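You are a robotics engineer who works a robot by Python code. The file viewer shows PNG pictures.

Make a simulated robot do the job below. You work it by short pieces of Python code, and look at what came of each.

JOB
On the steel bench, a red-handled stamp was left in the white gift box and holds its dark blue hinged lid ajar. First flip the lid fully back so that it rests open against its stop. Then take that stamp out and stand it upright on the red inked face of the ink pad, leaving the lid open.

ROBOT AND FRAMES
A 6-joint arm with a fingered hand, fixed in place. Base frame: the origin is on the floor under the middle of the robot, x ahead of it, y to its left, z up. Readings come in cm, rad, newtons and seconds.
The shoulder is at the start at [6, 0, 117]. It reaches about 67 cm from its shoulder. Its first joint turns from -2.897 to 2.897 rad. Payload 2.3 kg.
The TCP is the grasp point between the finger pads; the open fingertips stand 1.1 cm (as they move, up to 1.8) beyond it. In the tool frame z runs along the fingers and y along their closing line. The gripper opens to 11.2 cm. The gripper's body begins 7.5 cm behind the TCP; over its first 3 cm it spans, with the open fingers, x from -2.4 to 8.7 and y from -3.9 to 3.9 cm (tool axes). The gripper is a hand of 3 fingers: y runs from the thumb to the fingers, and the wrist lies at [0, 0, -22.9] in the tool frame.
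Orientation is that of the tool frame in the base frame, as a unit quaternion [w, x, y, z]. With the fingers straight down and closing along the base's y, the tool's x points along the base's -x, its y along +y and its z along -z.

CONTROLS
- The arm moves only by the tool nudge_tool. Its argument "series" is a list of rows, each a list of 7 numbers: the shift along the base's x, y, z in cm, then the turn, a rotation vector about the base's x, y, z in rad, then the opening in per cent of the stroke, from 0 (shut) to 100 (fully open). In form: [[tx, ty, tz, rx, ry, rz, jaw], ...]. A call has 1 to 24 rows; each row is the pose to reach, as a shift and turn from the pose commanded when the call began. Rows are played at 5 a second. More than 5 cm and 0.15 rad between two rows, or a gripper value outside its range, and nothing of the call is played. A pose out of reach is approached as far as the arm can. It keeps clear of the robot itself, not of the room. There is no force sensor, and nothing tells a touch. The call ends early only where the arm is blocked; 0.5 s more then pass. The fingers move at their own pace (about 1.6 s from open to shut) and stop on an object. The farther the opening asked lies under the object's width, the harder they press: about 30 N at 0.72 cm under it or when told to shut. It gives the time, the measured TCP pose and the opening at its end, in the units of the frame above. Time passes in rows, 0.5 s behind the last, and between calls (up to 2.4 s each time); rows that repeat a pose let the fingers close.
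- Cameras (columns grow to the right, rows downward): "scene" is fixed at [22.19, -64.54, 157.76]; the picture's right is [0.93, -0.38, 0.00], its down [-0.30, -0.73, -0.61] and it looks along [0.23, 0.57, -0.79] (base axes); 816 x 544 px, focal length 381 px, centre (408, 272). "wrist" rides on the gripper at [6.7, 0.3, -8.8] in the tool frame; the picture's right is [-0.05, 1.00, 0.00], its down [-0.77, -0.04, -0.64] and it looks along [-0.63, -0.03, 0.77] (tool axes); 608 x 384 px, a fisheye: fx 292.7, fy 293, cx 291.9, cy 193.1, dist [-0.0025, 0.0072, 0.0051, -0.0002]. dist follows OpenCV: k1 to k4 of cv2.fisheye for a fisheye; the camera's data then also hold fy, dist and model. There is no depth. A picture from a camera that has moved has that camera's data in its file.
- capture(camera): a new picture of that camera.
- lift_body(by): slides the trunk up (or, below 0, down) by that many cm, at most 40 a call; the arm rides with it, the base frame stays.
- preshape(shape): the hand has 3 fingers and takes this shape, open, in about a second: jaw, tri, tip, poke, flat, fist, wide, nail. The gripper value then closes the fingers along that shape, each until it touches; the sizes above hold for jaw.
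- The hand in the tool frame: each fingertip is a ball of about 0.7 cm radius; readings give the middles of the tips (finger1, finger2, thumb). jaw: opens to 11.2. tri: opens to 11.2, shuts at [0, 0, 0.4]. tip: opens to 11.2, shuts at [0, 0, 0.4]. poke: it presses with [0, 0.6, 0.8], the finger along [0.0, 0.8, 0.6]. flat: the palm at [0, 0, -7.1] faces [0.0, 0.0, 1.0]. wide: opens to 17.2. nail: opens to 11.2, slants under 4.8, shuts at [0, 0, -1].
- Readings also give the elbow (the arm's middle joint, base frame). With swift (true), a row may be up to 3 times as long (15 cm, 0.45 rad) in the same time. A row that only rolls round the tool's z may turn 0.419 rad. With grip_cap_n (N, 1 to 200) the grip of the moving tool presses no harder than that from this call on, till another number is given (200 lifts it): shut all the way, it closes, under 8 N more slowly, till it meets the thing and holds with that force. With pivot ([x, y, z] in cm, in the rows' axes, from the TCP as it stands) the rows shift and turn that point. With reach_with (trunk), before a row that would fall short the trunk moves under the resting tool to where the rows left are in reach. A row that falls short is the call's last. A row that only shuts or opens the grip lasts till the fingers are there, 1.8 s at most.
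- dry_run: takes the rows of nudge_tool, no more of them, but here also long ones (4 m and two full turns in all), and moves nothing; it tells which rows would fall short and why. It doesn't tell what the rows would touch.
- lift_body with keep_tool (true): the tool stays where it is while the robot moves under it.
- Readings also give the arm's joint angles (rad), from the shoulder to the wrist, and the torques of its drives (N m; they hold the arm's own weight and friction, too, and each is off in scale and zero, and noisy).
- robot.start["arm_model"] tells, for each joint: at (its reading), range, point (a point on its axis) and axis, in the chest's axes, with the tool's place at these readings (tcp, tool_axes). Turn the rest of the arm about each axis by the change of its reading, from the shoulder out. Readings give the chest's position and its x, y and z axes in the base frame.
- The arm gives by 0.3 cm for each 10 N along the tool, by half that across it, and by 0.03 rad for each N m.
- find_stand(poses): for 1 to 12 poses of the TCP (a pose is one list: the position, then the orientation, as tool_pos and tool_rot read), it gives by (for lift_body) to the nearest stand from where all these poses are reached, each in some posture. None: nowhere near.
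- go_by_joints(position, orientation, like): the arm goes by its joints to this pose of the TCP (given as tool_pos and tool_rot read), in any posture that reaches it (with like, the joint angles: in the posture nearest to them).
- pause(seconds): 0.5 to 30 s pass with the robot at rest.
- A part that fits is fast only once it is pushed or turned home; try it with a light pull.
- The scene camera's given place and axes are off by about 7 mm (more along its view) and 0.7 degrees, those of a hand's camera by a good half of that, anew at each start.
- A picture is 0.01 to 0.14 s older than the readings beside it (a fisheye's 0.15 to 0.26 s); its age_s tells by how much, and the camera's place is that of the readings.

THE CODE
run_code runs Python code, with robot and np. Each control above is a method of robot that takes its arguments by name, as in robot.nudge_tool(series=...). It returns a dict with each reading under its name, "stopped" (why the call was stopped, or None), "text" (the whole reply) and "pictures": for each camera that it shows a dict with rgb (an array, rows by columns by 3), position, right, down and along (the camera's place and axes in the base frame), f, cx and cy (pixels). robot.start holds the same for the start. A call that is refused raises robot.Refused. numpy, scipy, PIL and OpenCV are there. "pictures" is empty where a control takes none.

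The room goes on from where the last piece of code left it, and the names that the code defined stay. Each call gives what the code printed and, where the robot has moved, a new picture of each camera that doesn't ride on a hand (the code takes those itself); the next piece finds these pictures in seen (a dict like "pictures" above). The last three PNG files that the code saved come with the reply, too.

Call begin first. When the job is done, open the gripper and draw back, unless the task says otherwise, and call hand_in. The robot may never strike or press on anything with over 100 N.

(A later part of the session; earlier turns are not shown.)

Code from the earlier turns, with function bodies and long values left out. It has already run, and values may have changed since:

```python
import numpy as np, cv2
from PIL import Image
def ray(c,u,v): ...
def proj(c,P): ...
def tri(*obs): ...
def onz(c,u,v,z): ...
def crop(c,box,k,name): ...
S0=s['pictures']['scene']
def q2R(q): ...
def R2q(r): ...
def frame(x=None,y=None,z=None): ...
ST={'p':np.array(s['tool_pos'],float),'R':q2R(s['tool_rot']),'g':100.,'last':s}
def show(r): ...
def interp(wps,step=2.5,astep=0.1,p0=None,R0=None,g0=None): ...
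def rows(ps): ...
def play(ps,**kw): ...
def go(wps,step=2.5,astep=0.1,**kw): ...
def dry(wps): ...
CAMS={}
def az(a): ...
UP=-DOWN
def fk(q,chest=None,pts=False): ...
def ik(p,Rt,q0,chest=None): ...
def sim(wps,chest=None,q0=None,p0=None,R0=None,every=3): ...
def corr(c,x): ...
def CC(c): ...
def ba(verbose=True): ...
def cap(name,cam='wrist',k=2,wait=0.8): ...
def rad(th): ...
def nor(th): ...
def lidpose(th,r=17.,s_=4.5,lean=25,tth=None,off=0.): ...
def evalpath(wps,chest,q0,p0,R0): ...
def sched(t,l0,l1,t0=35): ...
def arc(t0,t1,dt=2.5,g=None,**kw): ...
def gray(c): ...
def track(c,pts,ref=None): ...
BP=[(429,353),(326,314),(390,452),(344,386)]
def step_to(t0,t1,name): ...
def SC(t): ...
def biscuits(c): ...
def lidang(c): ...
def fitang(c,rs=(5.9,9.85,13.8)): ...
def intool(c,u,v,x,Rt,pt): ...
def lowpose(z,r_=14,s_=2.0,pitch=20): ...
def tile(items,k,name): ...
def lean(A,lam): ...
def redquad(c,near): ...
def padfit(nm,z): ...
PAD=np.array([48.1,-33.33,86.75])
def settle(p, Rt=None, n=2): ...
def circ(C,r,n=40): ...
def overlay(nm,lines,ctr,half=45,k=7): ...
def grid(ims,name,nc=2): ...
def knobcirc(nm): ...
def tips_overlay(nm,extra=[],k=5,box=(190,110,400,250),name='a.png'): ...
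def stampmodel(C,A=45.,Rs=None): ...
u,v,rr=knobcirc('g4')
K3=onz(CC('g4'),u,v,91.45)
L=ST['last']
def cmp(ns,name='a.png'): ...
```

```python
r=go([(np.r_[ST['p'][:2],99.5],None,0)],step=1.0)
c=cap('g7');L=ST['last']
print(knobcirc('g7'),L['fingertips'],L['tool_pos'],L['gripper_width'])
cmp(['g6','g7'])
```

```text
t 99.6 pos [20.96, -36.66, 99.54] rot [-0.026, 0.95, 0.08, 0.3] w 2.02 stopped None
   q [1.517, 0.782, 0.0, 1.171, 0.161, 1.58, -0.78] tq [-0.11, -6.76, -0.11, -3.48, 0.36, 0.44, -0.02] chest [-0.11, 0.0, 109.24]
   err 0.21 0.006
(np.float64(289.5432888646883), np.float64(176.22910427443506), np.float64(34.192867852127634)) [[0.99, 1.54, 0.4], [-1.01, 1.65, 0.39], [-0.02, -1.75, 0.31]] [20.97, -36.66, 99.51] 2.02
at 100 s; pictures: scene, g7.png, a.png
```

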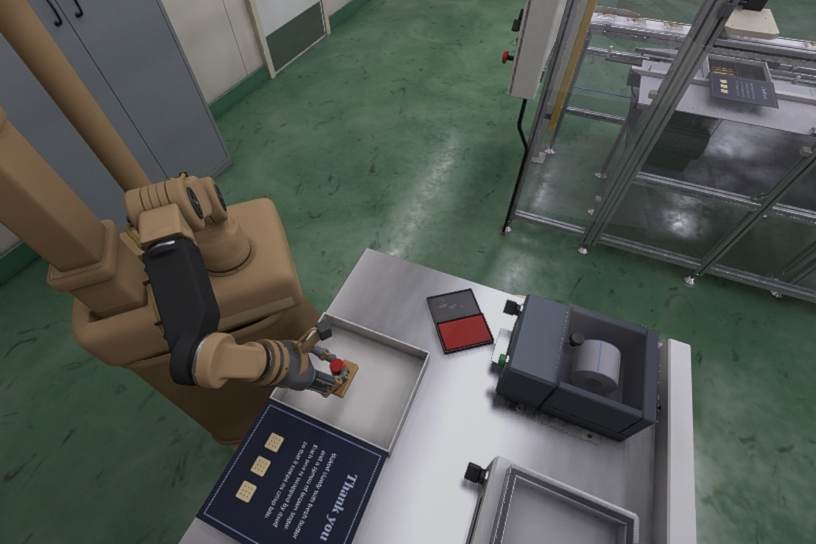

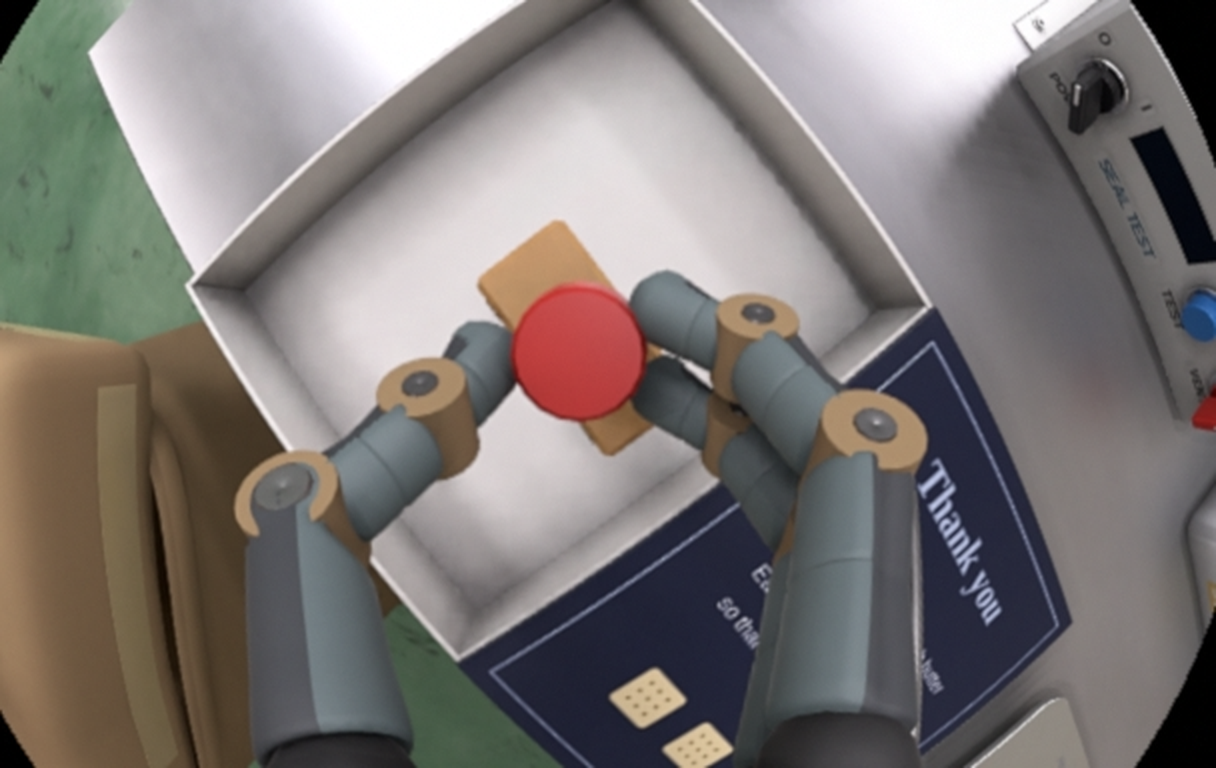

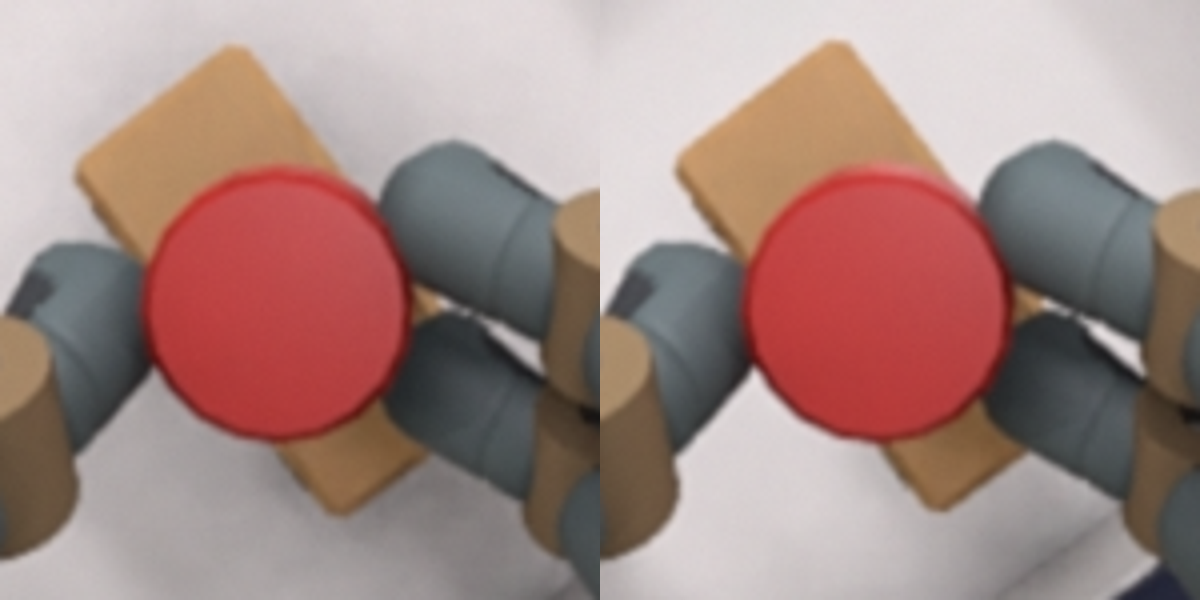

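```python
RP=lean(-44,35);RP2=lean(-44,31.5)
ph=np.r_[(PAD-0.15*az(-44))[:2],99.0]
w=[(ph,RP,0),(np.r_[ph[:2],95.7],RP2,0)]
q=sim(w,every=4)
r=go(w[:1],step=1.6,astep=0.08)
r=go(w[1:],step=0.8,astep=0.03)
c=cap('h1');L=ST['last']
print(knobcirc('h1'),L['fingertips'],L['tool_pos'],L['gripper_width'])
CAMS['S2']=robot.capture(camera='scene')['pictures']['scene']
cmp(['g4','h1']);crop(CAMS['S2'],(400,270,520,370),8,'b.png')
```

```text
0 [ 24.9 -36.3  99.4] q [ 1.42  0.7   1.33  0.3   1.34 -0.57] e 0.0 elbow [  9. -17. 125.] wrist [ 12. -37. 118.]
4 [ 40.3 -34.3  99.1] q [0.89 0.65 1.44 0.3  0.61 0.69] e 0.0 elbow [ 16. -13. 126.] wrist [ 29. -28. 118.]
7 [ 48.  -33.2  95.7] q [ 0.64  0.98  0.93 -0.31  0.8   1.55] e 0.0 elbow [ 23. -12. 119.] wrist [ 39. -25. 115.]
t 104.5 pos [47.96, -33.08, 98.83] rot [0.116, 0.882, -0.36, 0.28] w 1.99 stopped None
   q [0.632, 0.869, 0.0, 1.038, -0.333, 0.73, 1.614] tq [0.46, -8.58, -0.06, -3.77, 0.0, -0.49, 0.0] chest [-0.08, 0.04, 109.18]
   err 0.23 0.01
t 106.6 pos [47.82, -33.13, 95.47] rot [0.106, 0.891, -0.362, 0.253] w 1.99 stopped None
   q [0.639, 0.974, 0.0, 0.956, -0.323, 0.771, 1.581] tq [0.29, -8.66, -0.2, -3.77, -0.05, -0.45, -0.01] chest [-0.08, 0.03, 109.17]
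   err 0.3 0.01
(np.float64(281.66449553001274), np.float64(165.05759897828864), np.float64(49.923605727341865)) [[0.99, 1.54, 0.4], [-1.01, 1.65, 0.39], [-0.02, -1.75, 0.31]] [47.82, -33.13, 95.47] 1.99
at 107 s; pictures: scene, h1.png, a.png, b.png
```

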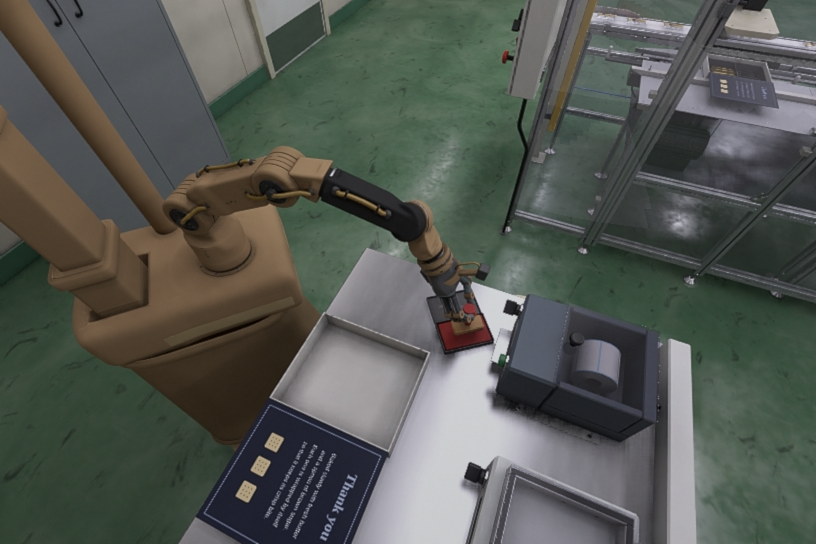

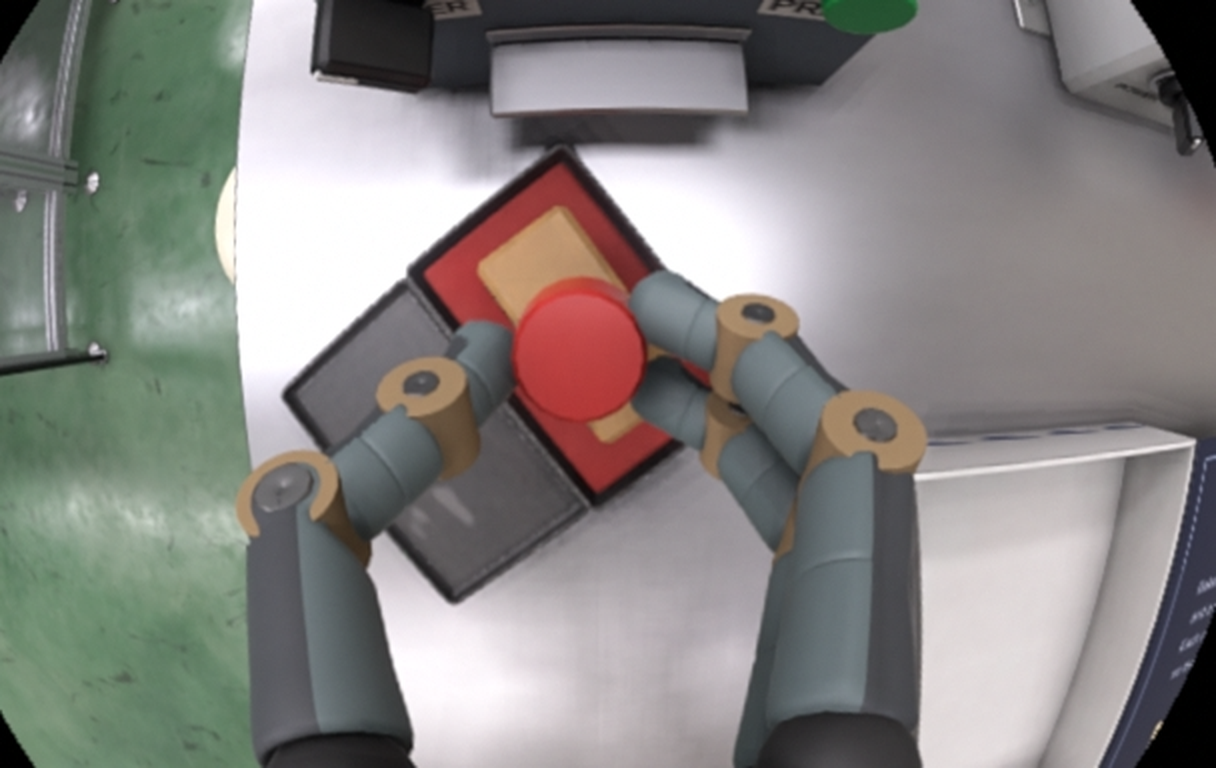

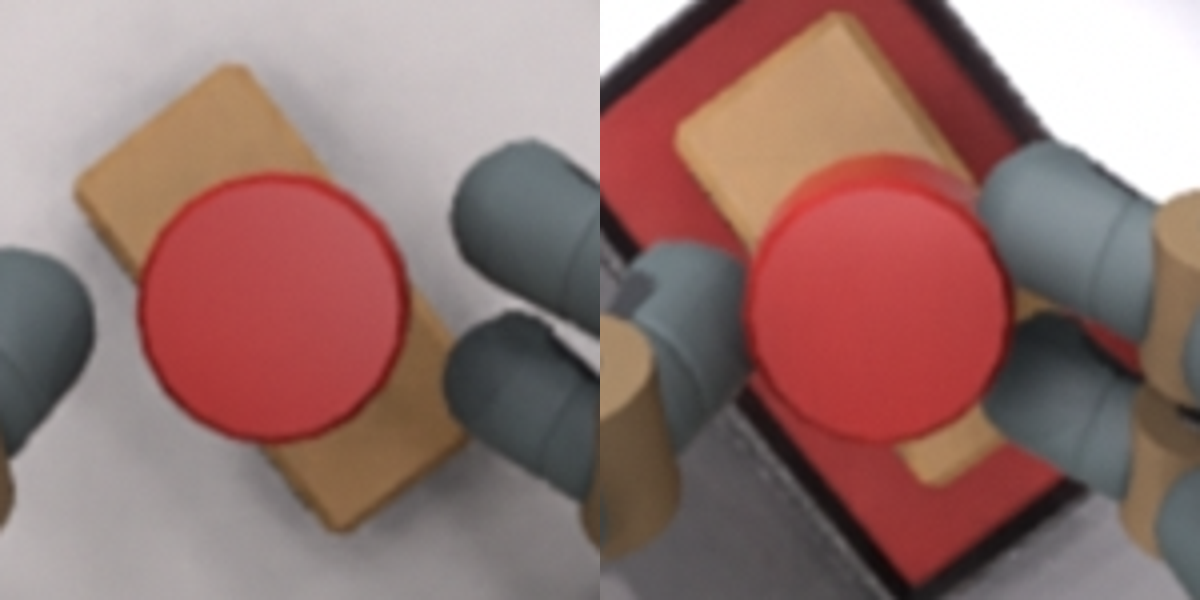

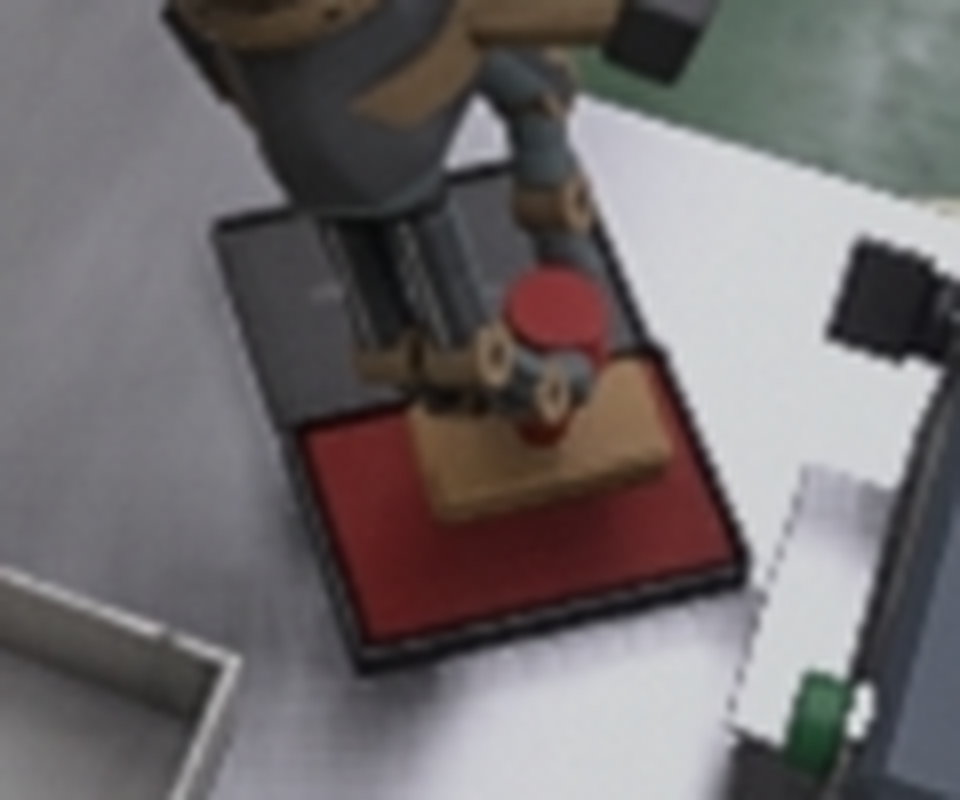

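```python
RP3=lean(-44,26)
tgt=PAD-0.5*az(-8.7)
pp=np.r_[(tgt-0.1*az(-44))[:2],93.8]
q=sim([(pp,RP3,0),(pp-0.8*UP,RP3,0)],every=1)
d=robot.dry_run(series=rows([(pp,RP3,0),(pp-0.8*UP,RP3,0)]));print(d['text'])
if 'would fall short' not in d['text']:
    r=go([(pp,RP3,0)],step=0.5,astep=0.025)
    c=cap('h2',wait=0.5);L=ST['last'];print(L['tool_pos'],L['gripper_width'])
    cmp(['h1','h2'])
```

```text
0 [ 47.5 -33.2  93.8] q [ 0.65  1.12  0.7  -0.34  1.03  1.44] e 0.0 elbow [ 23. -13. 117.] wrist [ 40. -26. 114.]
1 [ 47.5 -33.2  93. ] q [ 0.65  1.13  0.71 -0.33  0.99  1.45] e 0.0 elbow [ 24. -13. 116.] wrist [ 40. -26. 114.]
every row is in reach
fingertips at the last pose, as now bent (base frame): [[47.1, -35.0, 93.0], [45.8, -33.8, 92.1], [48.8, -31.9, 92.6]]
t 108.6 pos [47.5, -32.94, 93.8] rot [0.086, 0.903, -0.367, 0.207] w 1.99 stopped None
   q [0.649, 1.117, 0.0, 0.7, -0.346, 1.025, 1.454] tq [0.36, -9.06, 0.16, -3.81, 0.04, -0.47, 0.04] chest [-0.07, 0.03, 109.18]
   err 0.25 0.006
[47.47, -32.92, 93.78] 1.99
at 109 s; pictures: scene, h2.png, a.png
```

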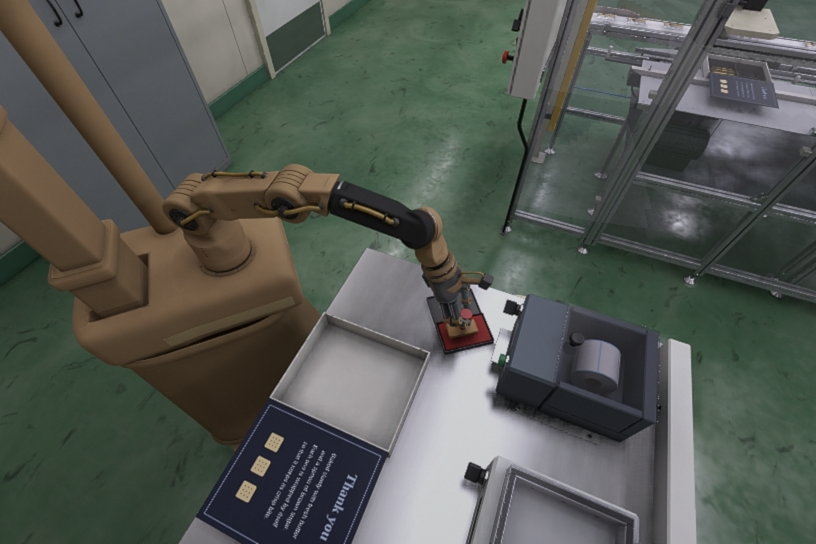

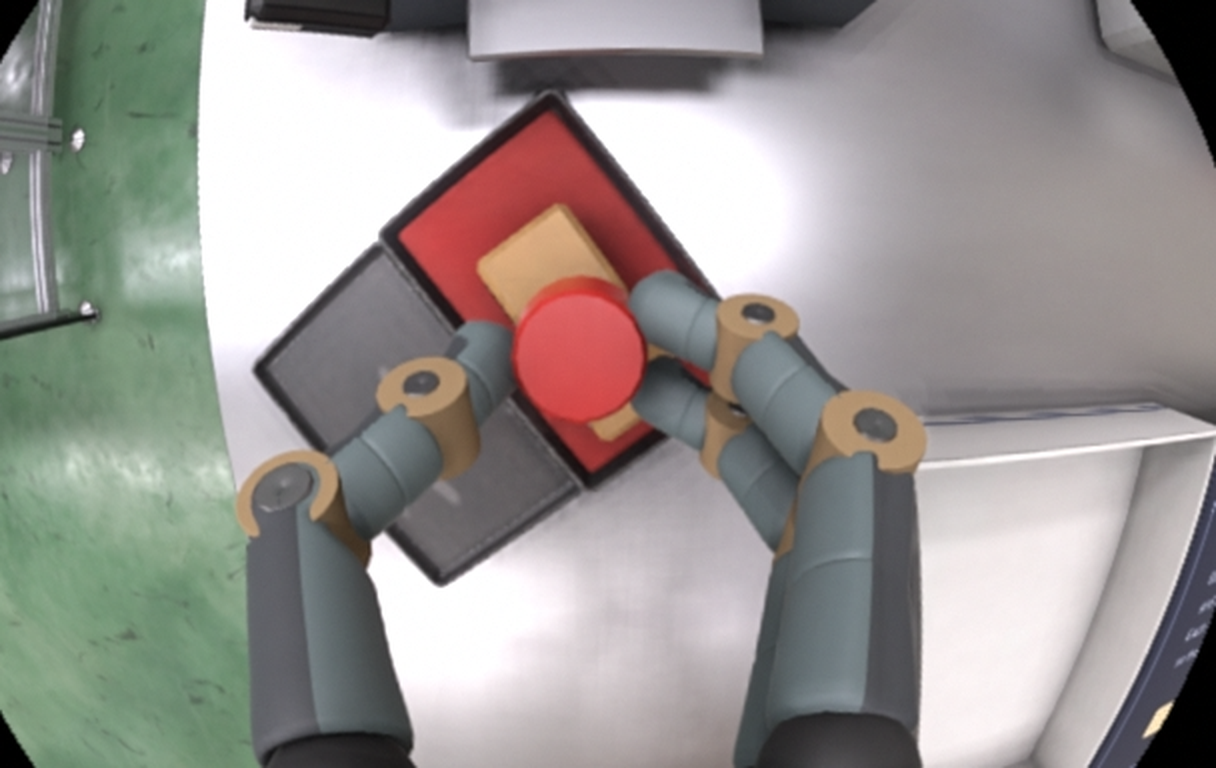

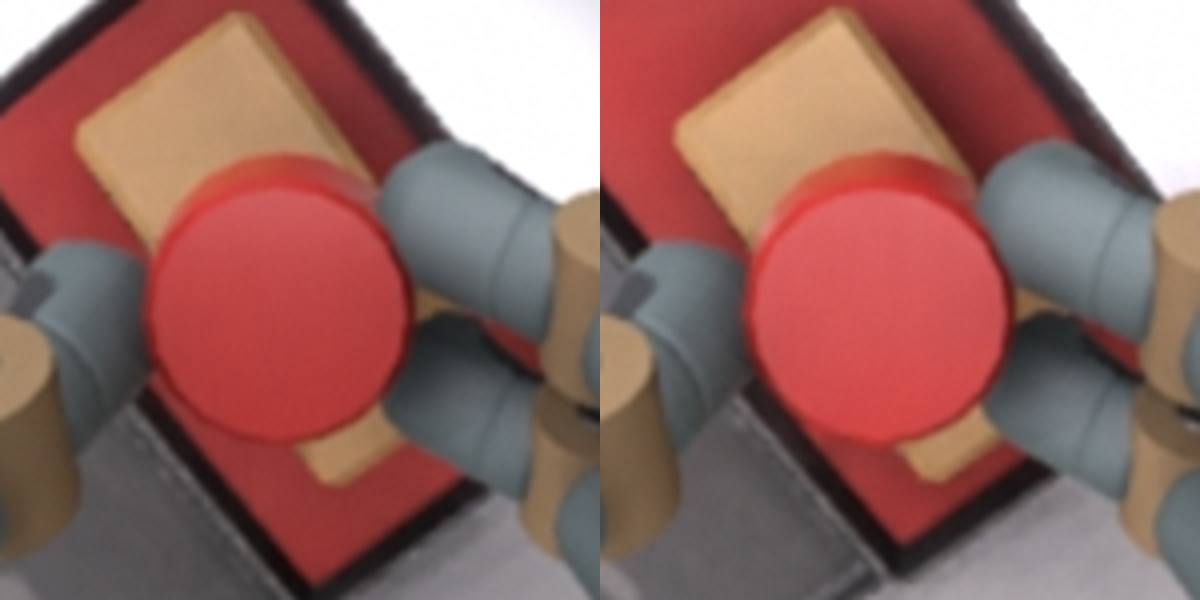

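```python
p_=ST['p']+np.array([0.2,-0.3,0])
r=go([(p_,None,0),(np.r_[p_[:2],93.3],None,0)],step=0.25)
c=cap('h3',wait=0.5);print(ST['last']['tool_pos'],ST['last']['joint torques'],ST['last']['fingertips'])
r=go([(np.r_[p_[:2],93.05],None,0)],step=0.13)
c=cap('h4',wait=0.5);print(ST['last']['tool_pos'],ST['last']['joint torques'],ST['last']['fingertips'])
cmp(['h3','h4'])
PT=[(279,103),(239,133),(303,219),(290,140),(290,211),(257,178),(276,53),(200,117)]
for a,b in [('h2','h3'),('h3','h4')]: print(track(CAMS[b],PT,CAMS[a]).astype(float).round(2).tolist())
```

```text
t 110.4 pos [47.7, -33.36, 93.12] rot [0.085, 0.903, -0.367, 0.208] w 1.99 stopped None
   q [0.651, 1.162, 0.0, 0.634, -0.351, 1.049, 1.443] tq [-0.4, -9.31, -0.14, -3.86, 0.01, -0.41, 0.05] chest [-0.08, 0.03, 109.18]
   err 0.22 0.004
[47.71, -33.35, 93.13] [0.23, -9.0, -0.14, -3.92, -0.02, -0.33, 0.03] [[0.99, 1.54, 0.4], [-1.01, 1.65, 0.39], [-0.02, -1.75, 0.31]]
t 111.5 pos [47.6, -33.29, 93.08] rot [0.085, 0.903, -0.367, 0.208] w 1.99 stopped None
   q [0.653, 1.162, 0.0, 0.641, -0.347, 1.038, 1.443] tq [0.21, -8.37, -0.06, -2.98, -0.02, -0.33, 0.02] chest [-0.12, 0.06, 109.18]
   err 0.24 0.004
[47.61, -33.28, 93.08] [0.34, -8.01, 0.19, -3.13, -0.04, -0.28, 0.01] [[0.99, 1.54, 0.4], [-1.02, 1.59, 0.36], [-0.02, -1.75, 0.31]]
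[[-0.63, 1.57], [1.39, 0.14], [0.21, -1.56], [-11.29, 1.14], [1.3, -0.71], [-19.09, -40.22], [-0.55, 3.61], [-2.59, 5.64]]
[[-1.48, -1.18], [-0.91, -0.96], [0.18, -2.78], [-2.53, -0.25], [1.55, 0.51], [0.24, -0.76], [-0.91, -1.17], [-2.37, -0.66]]
at 112 s; pictures: scene, h3.png, h4.png, a.png
```

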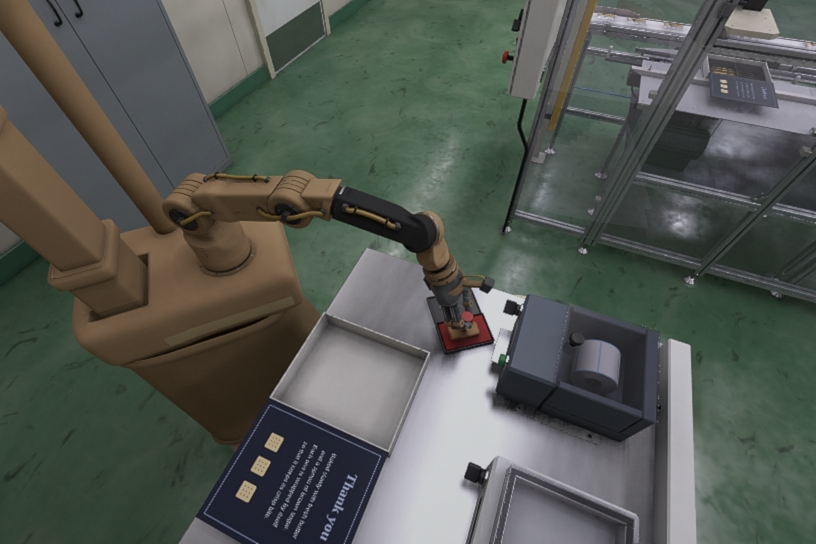

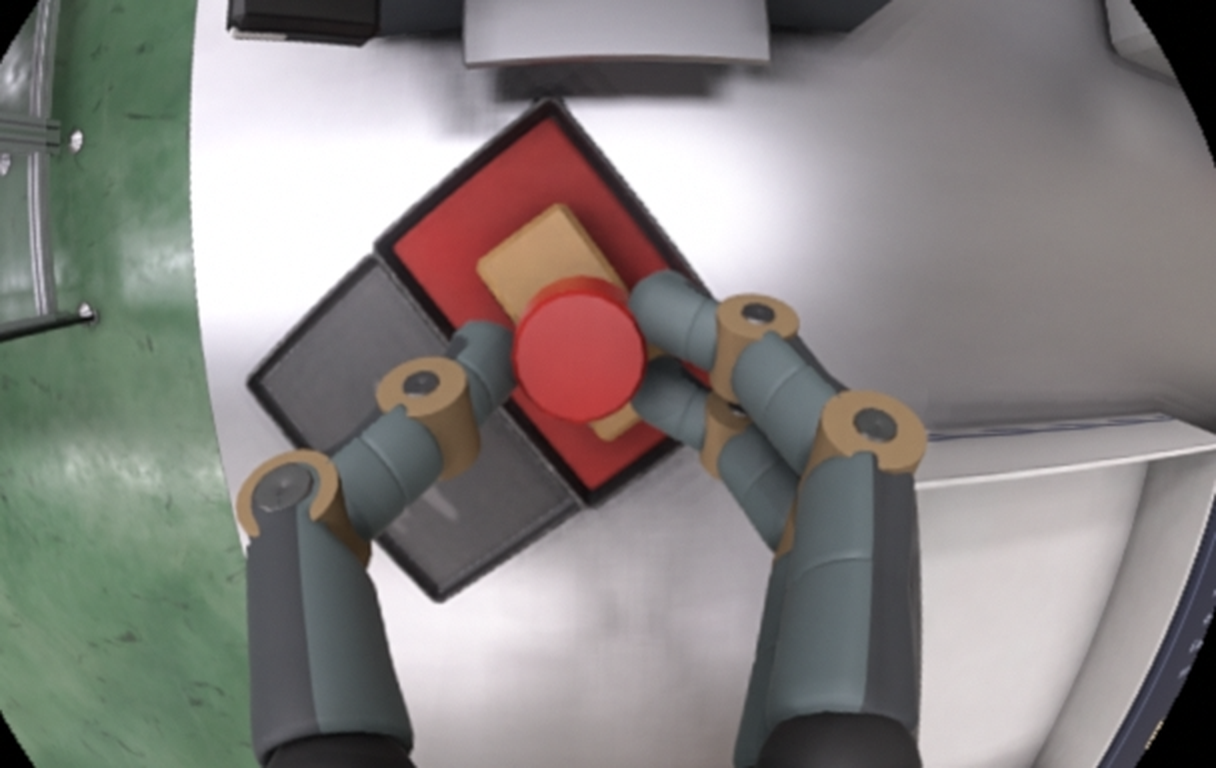

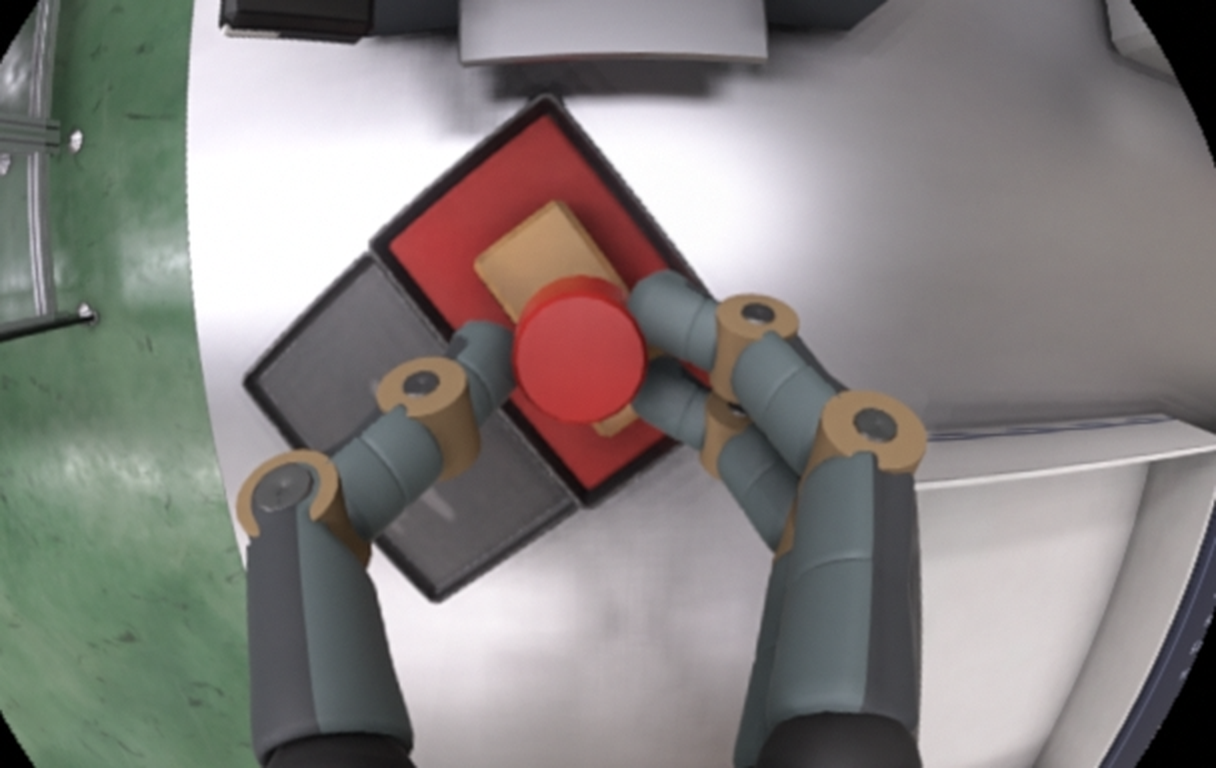

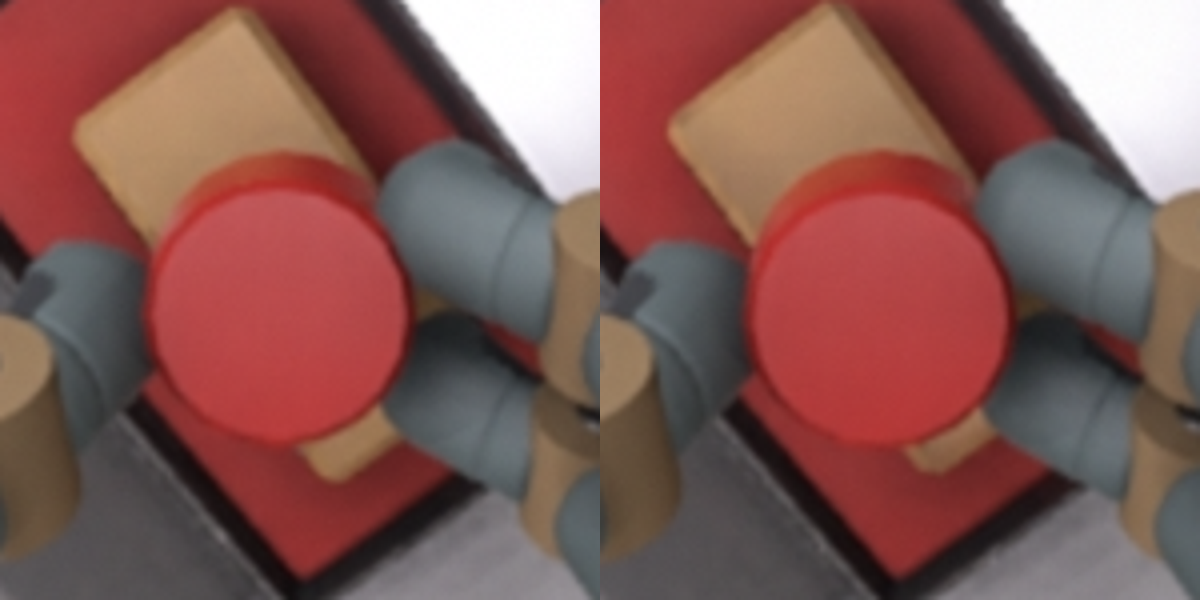

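```python
r=play([(ST['p'],ST['R'],g) for g in [20,23,26,30,35,40,45,45]])
c=cap('h5',wait=0.8);print(ST['last']['tool_pos'],ST['last']['fingertips'])
```

```text
t 115.0 pos [47.58, -33.37, 92.97] rot [0.085, 0.903, -0.367, 0.208] w 5.02 stopped None
   q [0.653, 1.164, 0.0, 0.639, -0.347, 1.038, 1.443] tq [0.14, -8.85, 0.0, -3.87, -0.02, -0.29, 0.03] chest [-0.08, 0.03, 109.17]
   err 0.21 0.004
[47.58, -33.37, 92.97] [[0.99, 3.21, 0.35], [-0.99, 3.17, 0.51], [-0.05, -3.15, 0.29]]
at 116 s; pictures: scene, h5.png
```

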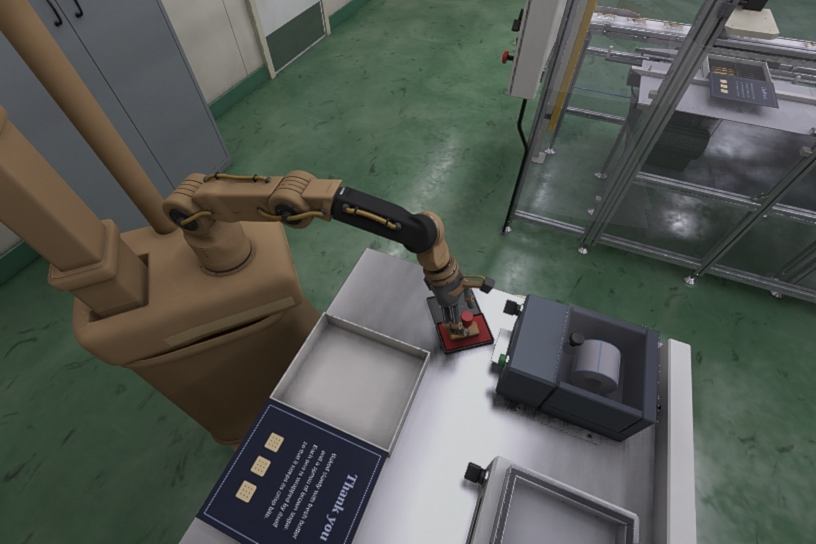

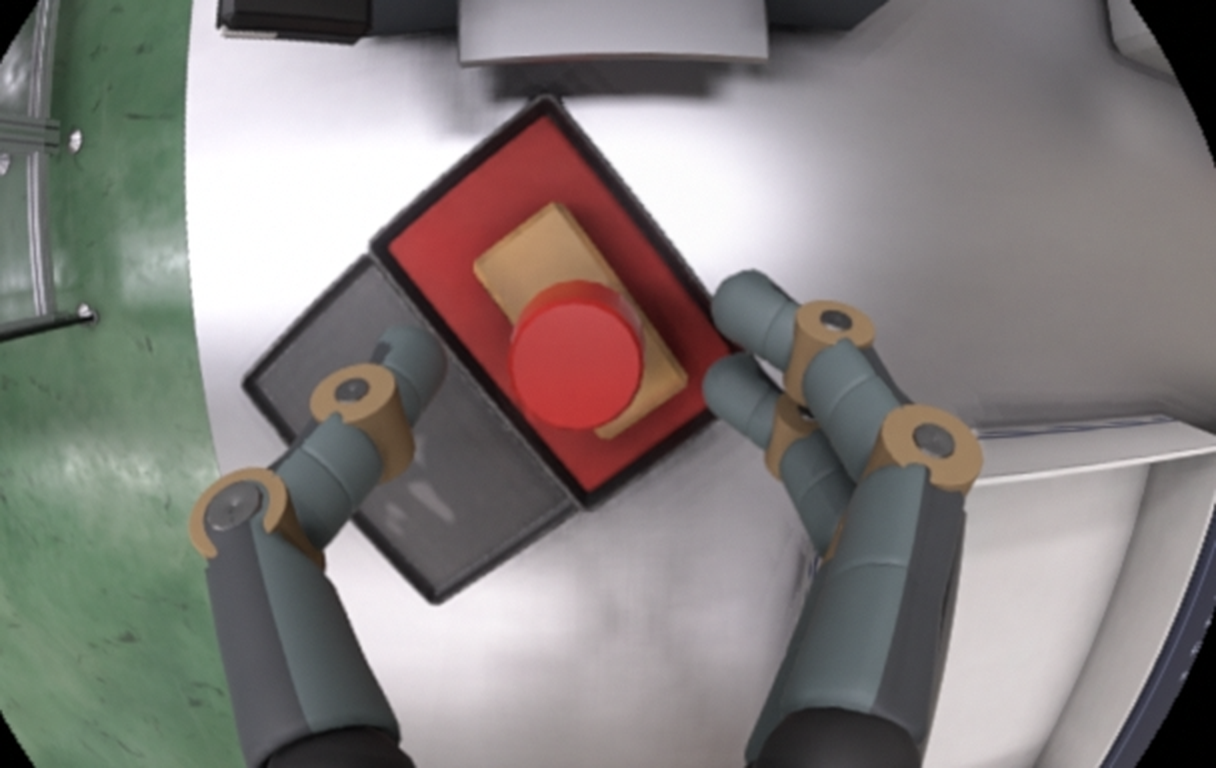

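```python
pa=ST['p']-ST['R'].apply([0,0,6.])
w=[(pa,None,45),([39,-25,104],lean(-44,30),100),([33,-20,110],lean(-44,30),100)]
q=sim(w,every=2)
r=go(w[:1],step=1.0)
r=go(w[1:],step=2.0)
c=cap('f1',wait=3)
sc=robot.capture(camera='scene')['pictures']['scene'];CAMS['S3']=sc
print('box shift px',track(sc,BP[:2]).tolist(),'lid',fitang(sc))
print('pad/knob/button shift px',track(sc,[(428,297),(471,290),(446,353),(493,342),(512,308),(503,359),(475,472)],S0).astype(float).round(2).tolist())
SB2=np.array([47.7,-33.45,86.75])
grid([overlay(n,stampmodel(SB2,-8.7),SB2+UP*3,50,6) for n in ['f1','S3']],'a.png')
```

```text
0 [ 46.8 -32.6  95.7] q [ 0.65  1.01  0.82 -0.33  1.01  1.45] e 0.0 elbow [ 23. -13. 119.] wrist [ 40. -26. 116.]
2 [ 43.6 -29.4 100.3] q [ 0.64  0.66  1.28 -0.31  0.85  1.53] e 0.0 elbow [ 19. -10. 125.] wrist [ 36. -22. 121.]
4 [ 39. -25. 104.] q [ 0.61  0.3   1.71 -0.33  0.71  1.64] e 0.0 elbow [ 14.  -5. 130.] wrist [ 31. -17. 124.]
6 [ 35.  -21.7 108. ] q [ 0.59  0.04  1.87 -0.36  0.84  1.61] e 0.0 elbow [  9.  -2. 132.] wrist [ 27. -14. 128.]
7 [ 33. -20. 110.] q [ 0.57 -0.09  1.91 -0.38  0.94  1.58] e 0.0 elbow [  7.  -1. 132.] wrist [ 25. -12. 130.]
t 117.4 pos [45.71, -31.65, 98.38] rot [0.085, 0.903, -0.367, 0.208] w 5.02 stopped None
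   q [0.648, 0.887, 0.0, 0.942, -0.344, 1.009, 1.463] tq [0.24, -7.66, -0.24, -4.0, -0.05, -0.23, -0.02] chest [-0.1, 0.05, 109.17]
   err 0.15 0.004
t 120.7 pos [32.82, -19.8, 109.72] rot [0.099, 0.895, -0.362, 0.242] w 11.2 stopped None
   q [0.565, -0.084, 0.0, 1.925, -0.393, 0.918, 1.613] tq [0.33, -2.99, -0.01, -4.03, 0.0, -0.4, 0.02] chest [-0.1, 0.17, 109.1]
   err 0.39 0.006
box shift px [[-0.10999999940395355, 0.05999999865889549], [0.029999999329447746, -0.11999999731779099]] lid (array([181.3,   5. ]), np.float64(1.1))
pad/knob/button shift px [[0.13, 0.17], [0.11, 0.05], [0.1, 0.09], [0.11, 0.04], [-0.0, 0.0], [-0.0, -0.0], [0.01, 0.0]]
at 124 s; pictures: scene, f1.png, a.png
```

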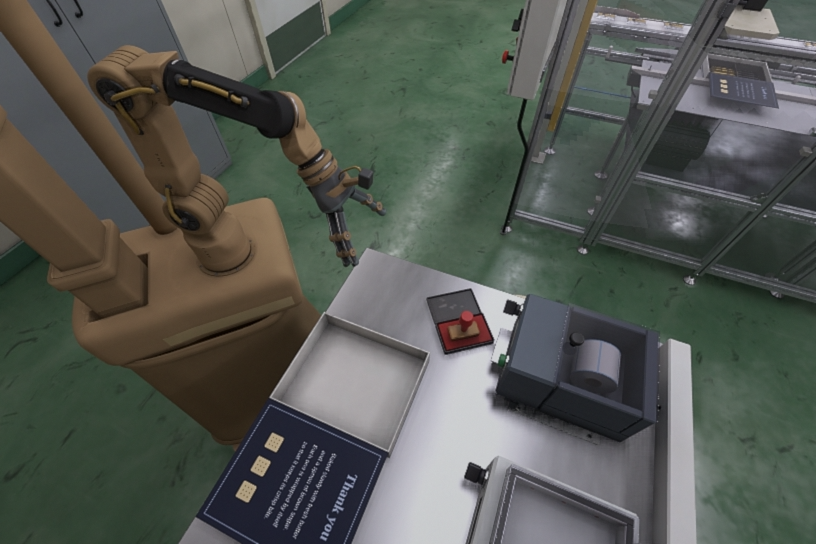

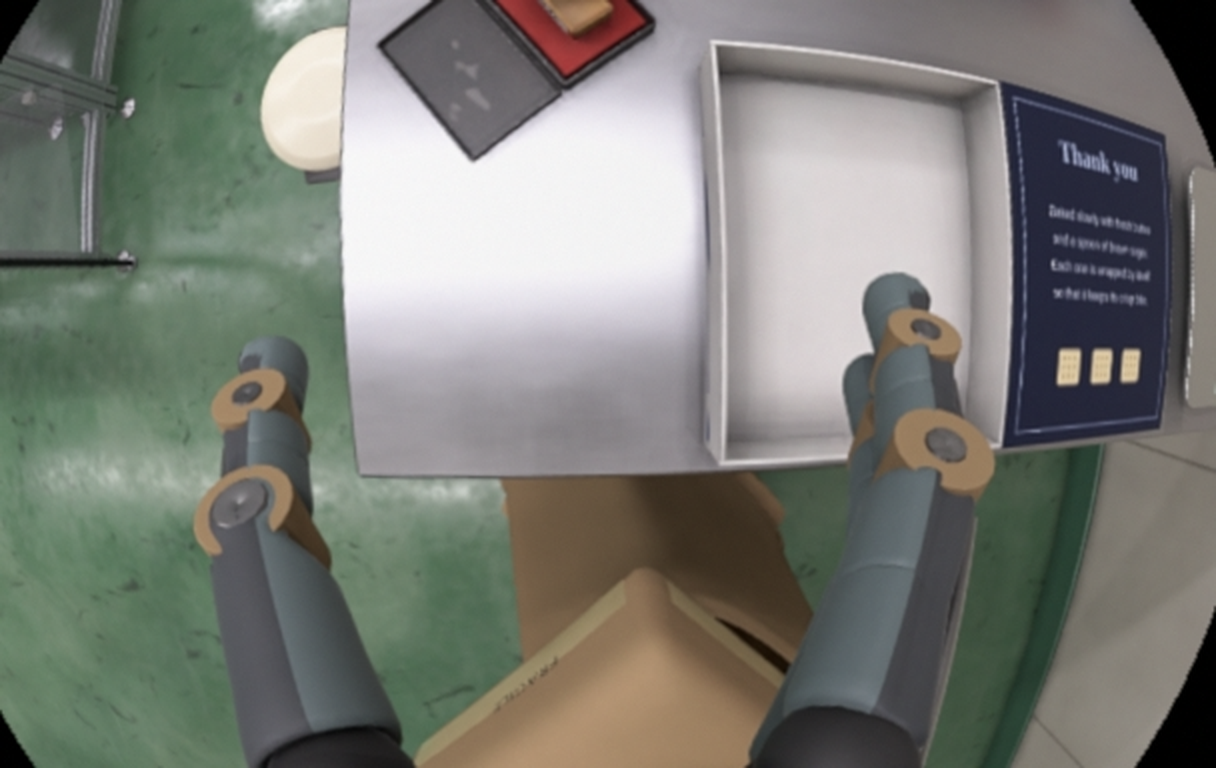

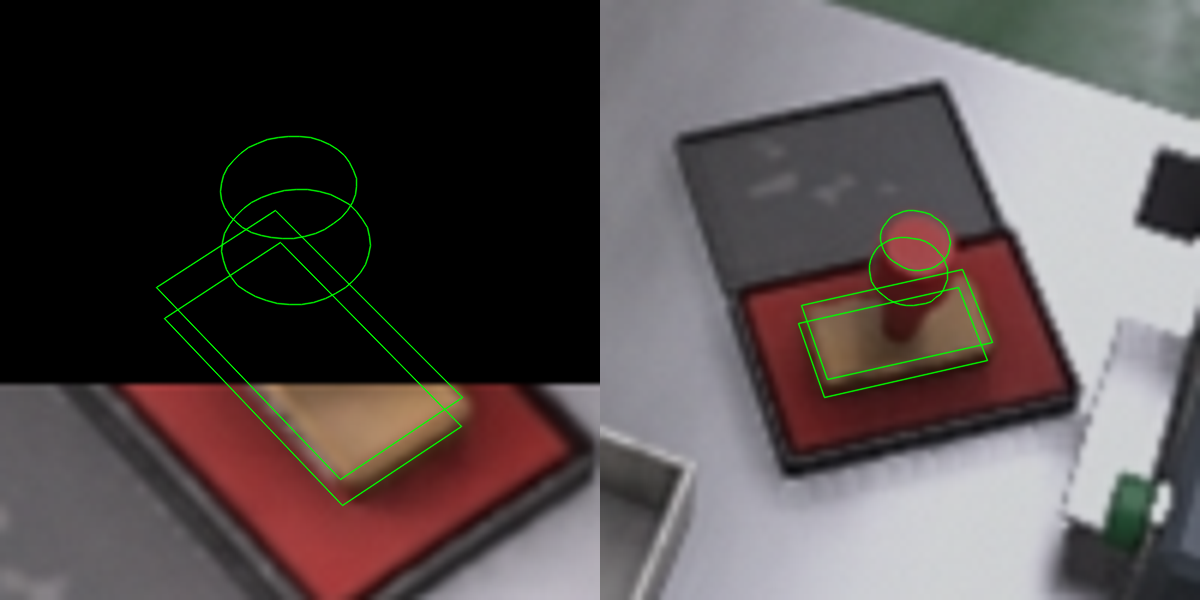

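Request:
hand_in()

```text
Handed in.
```

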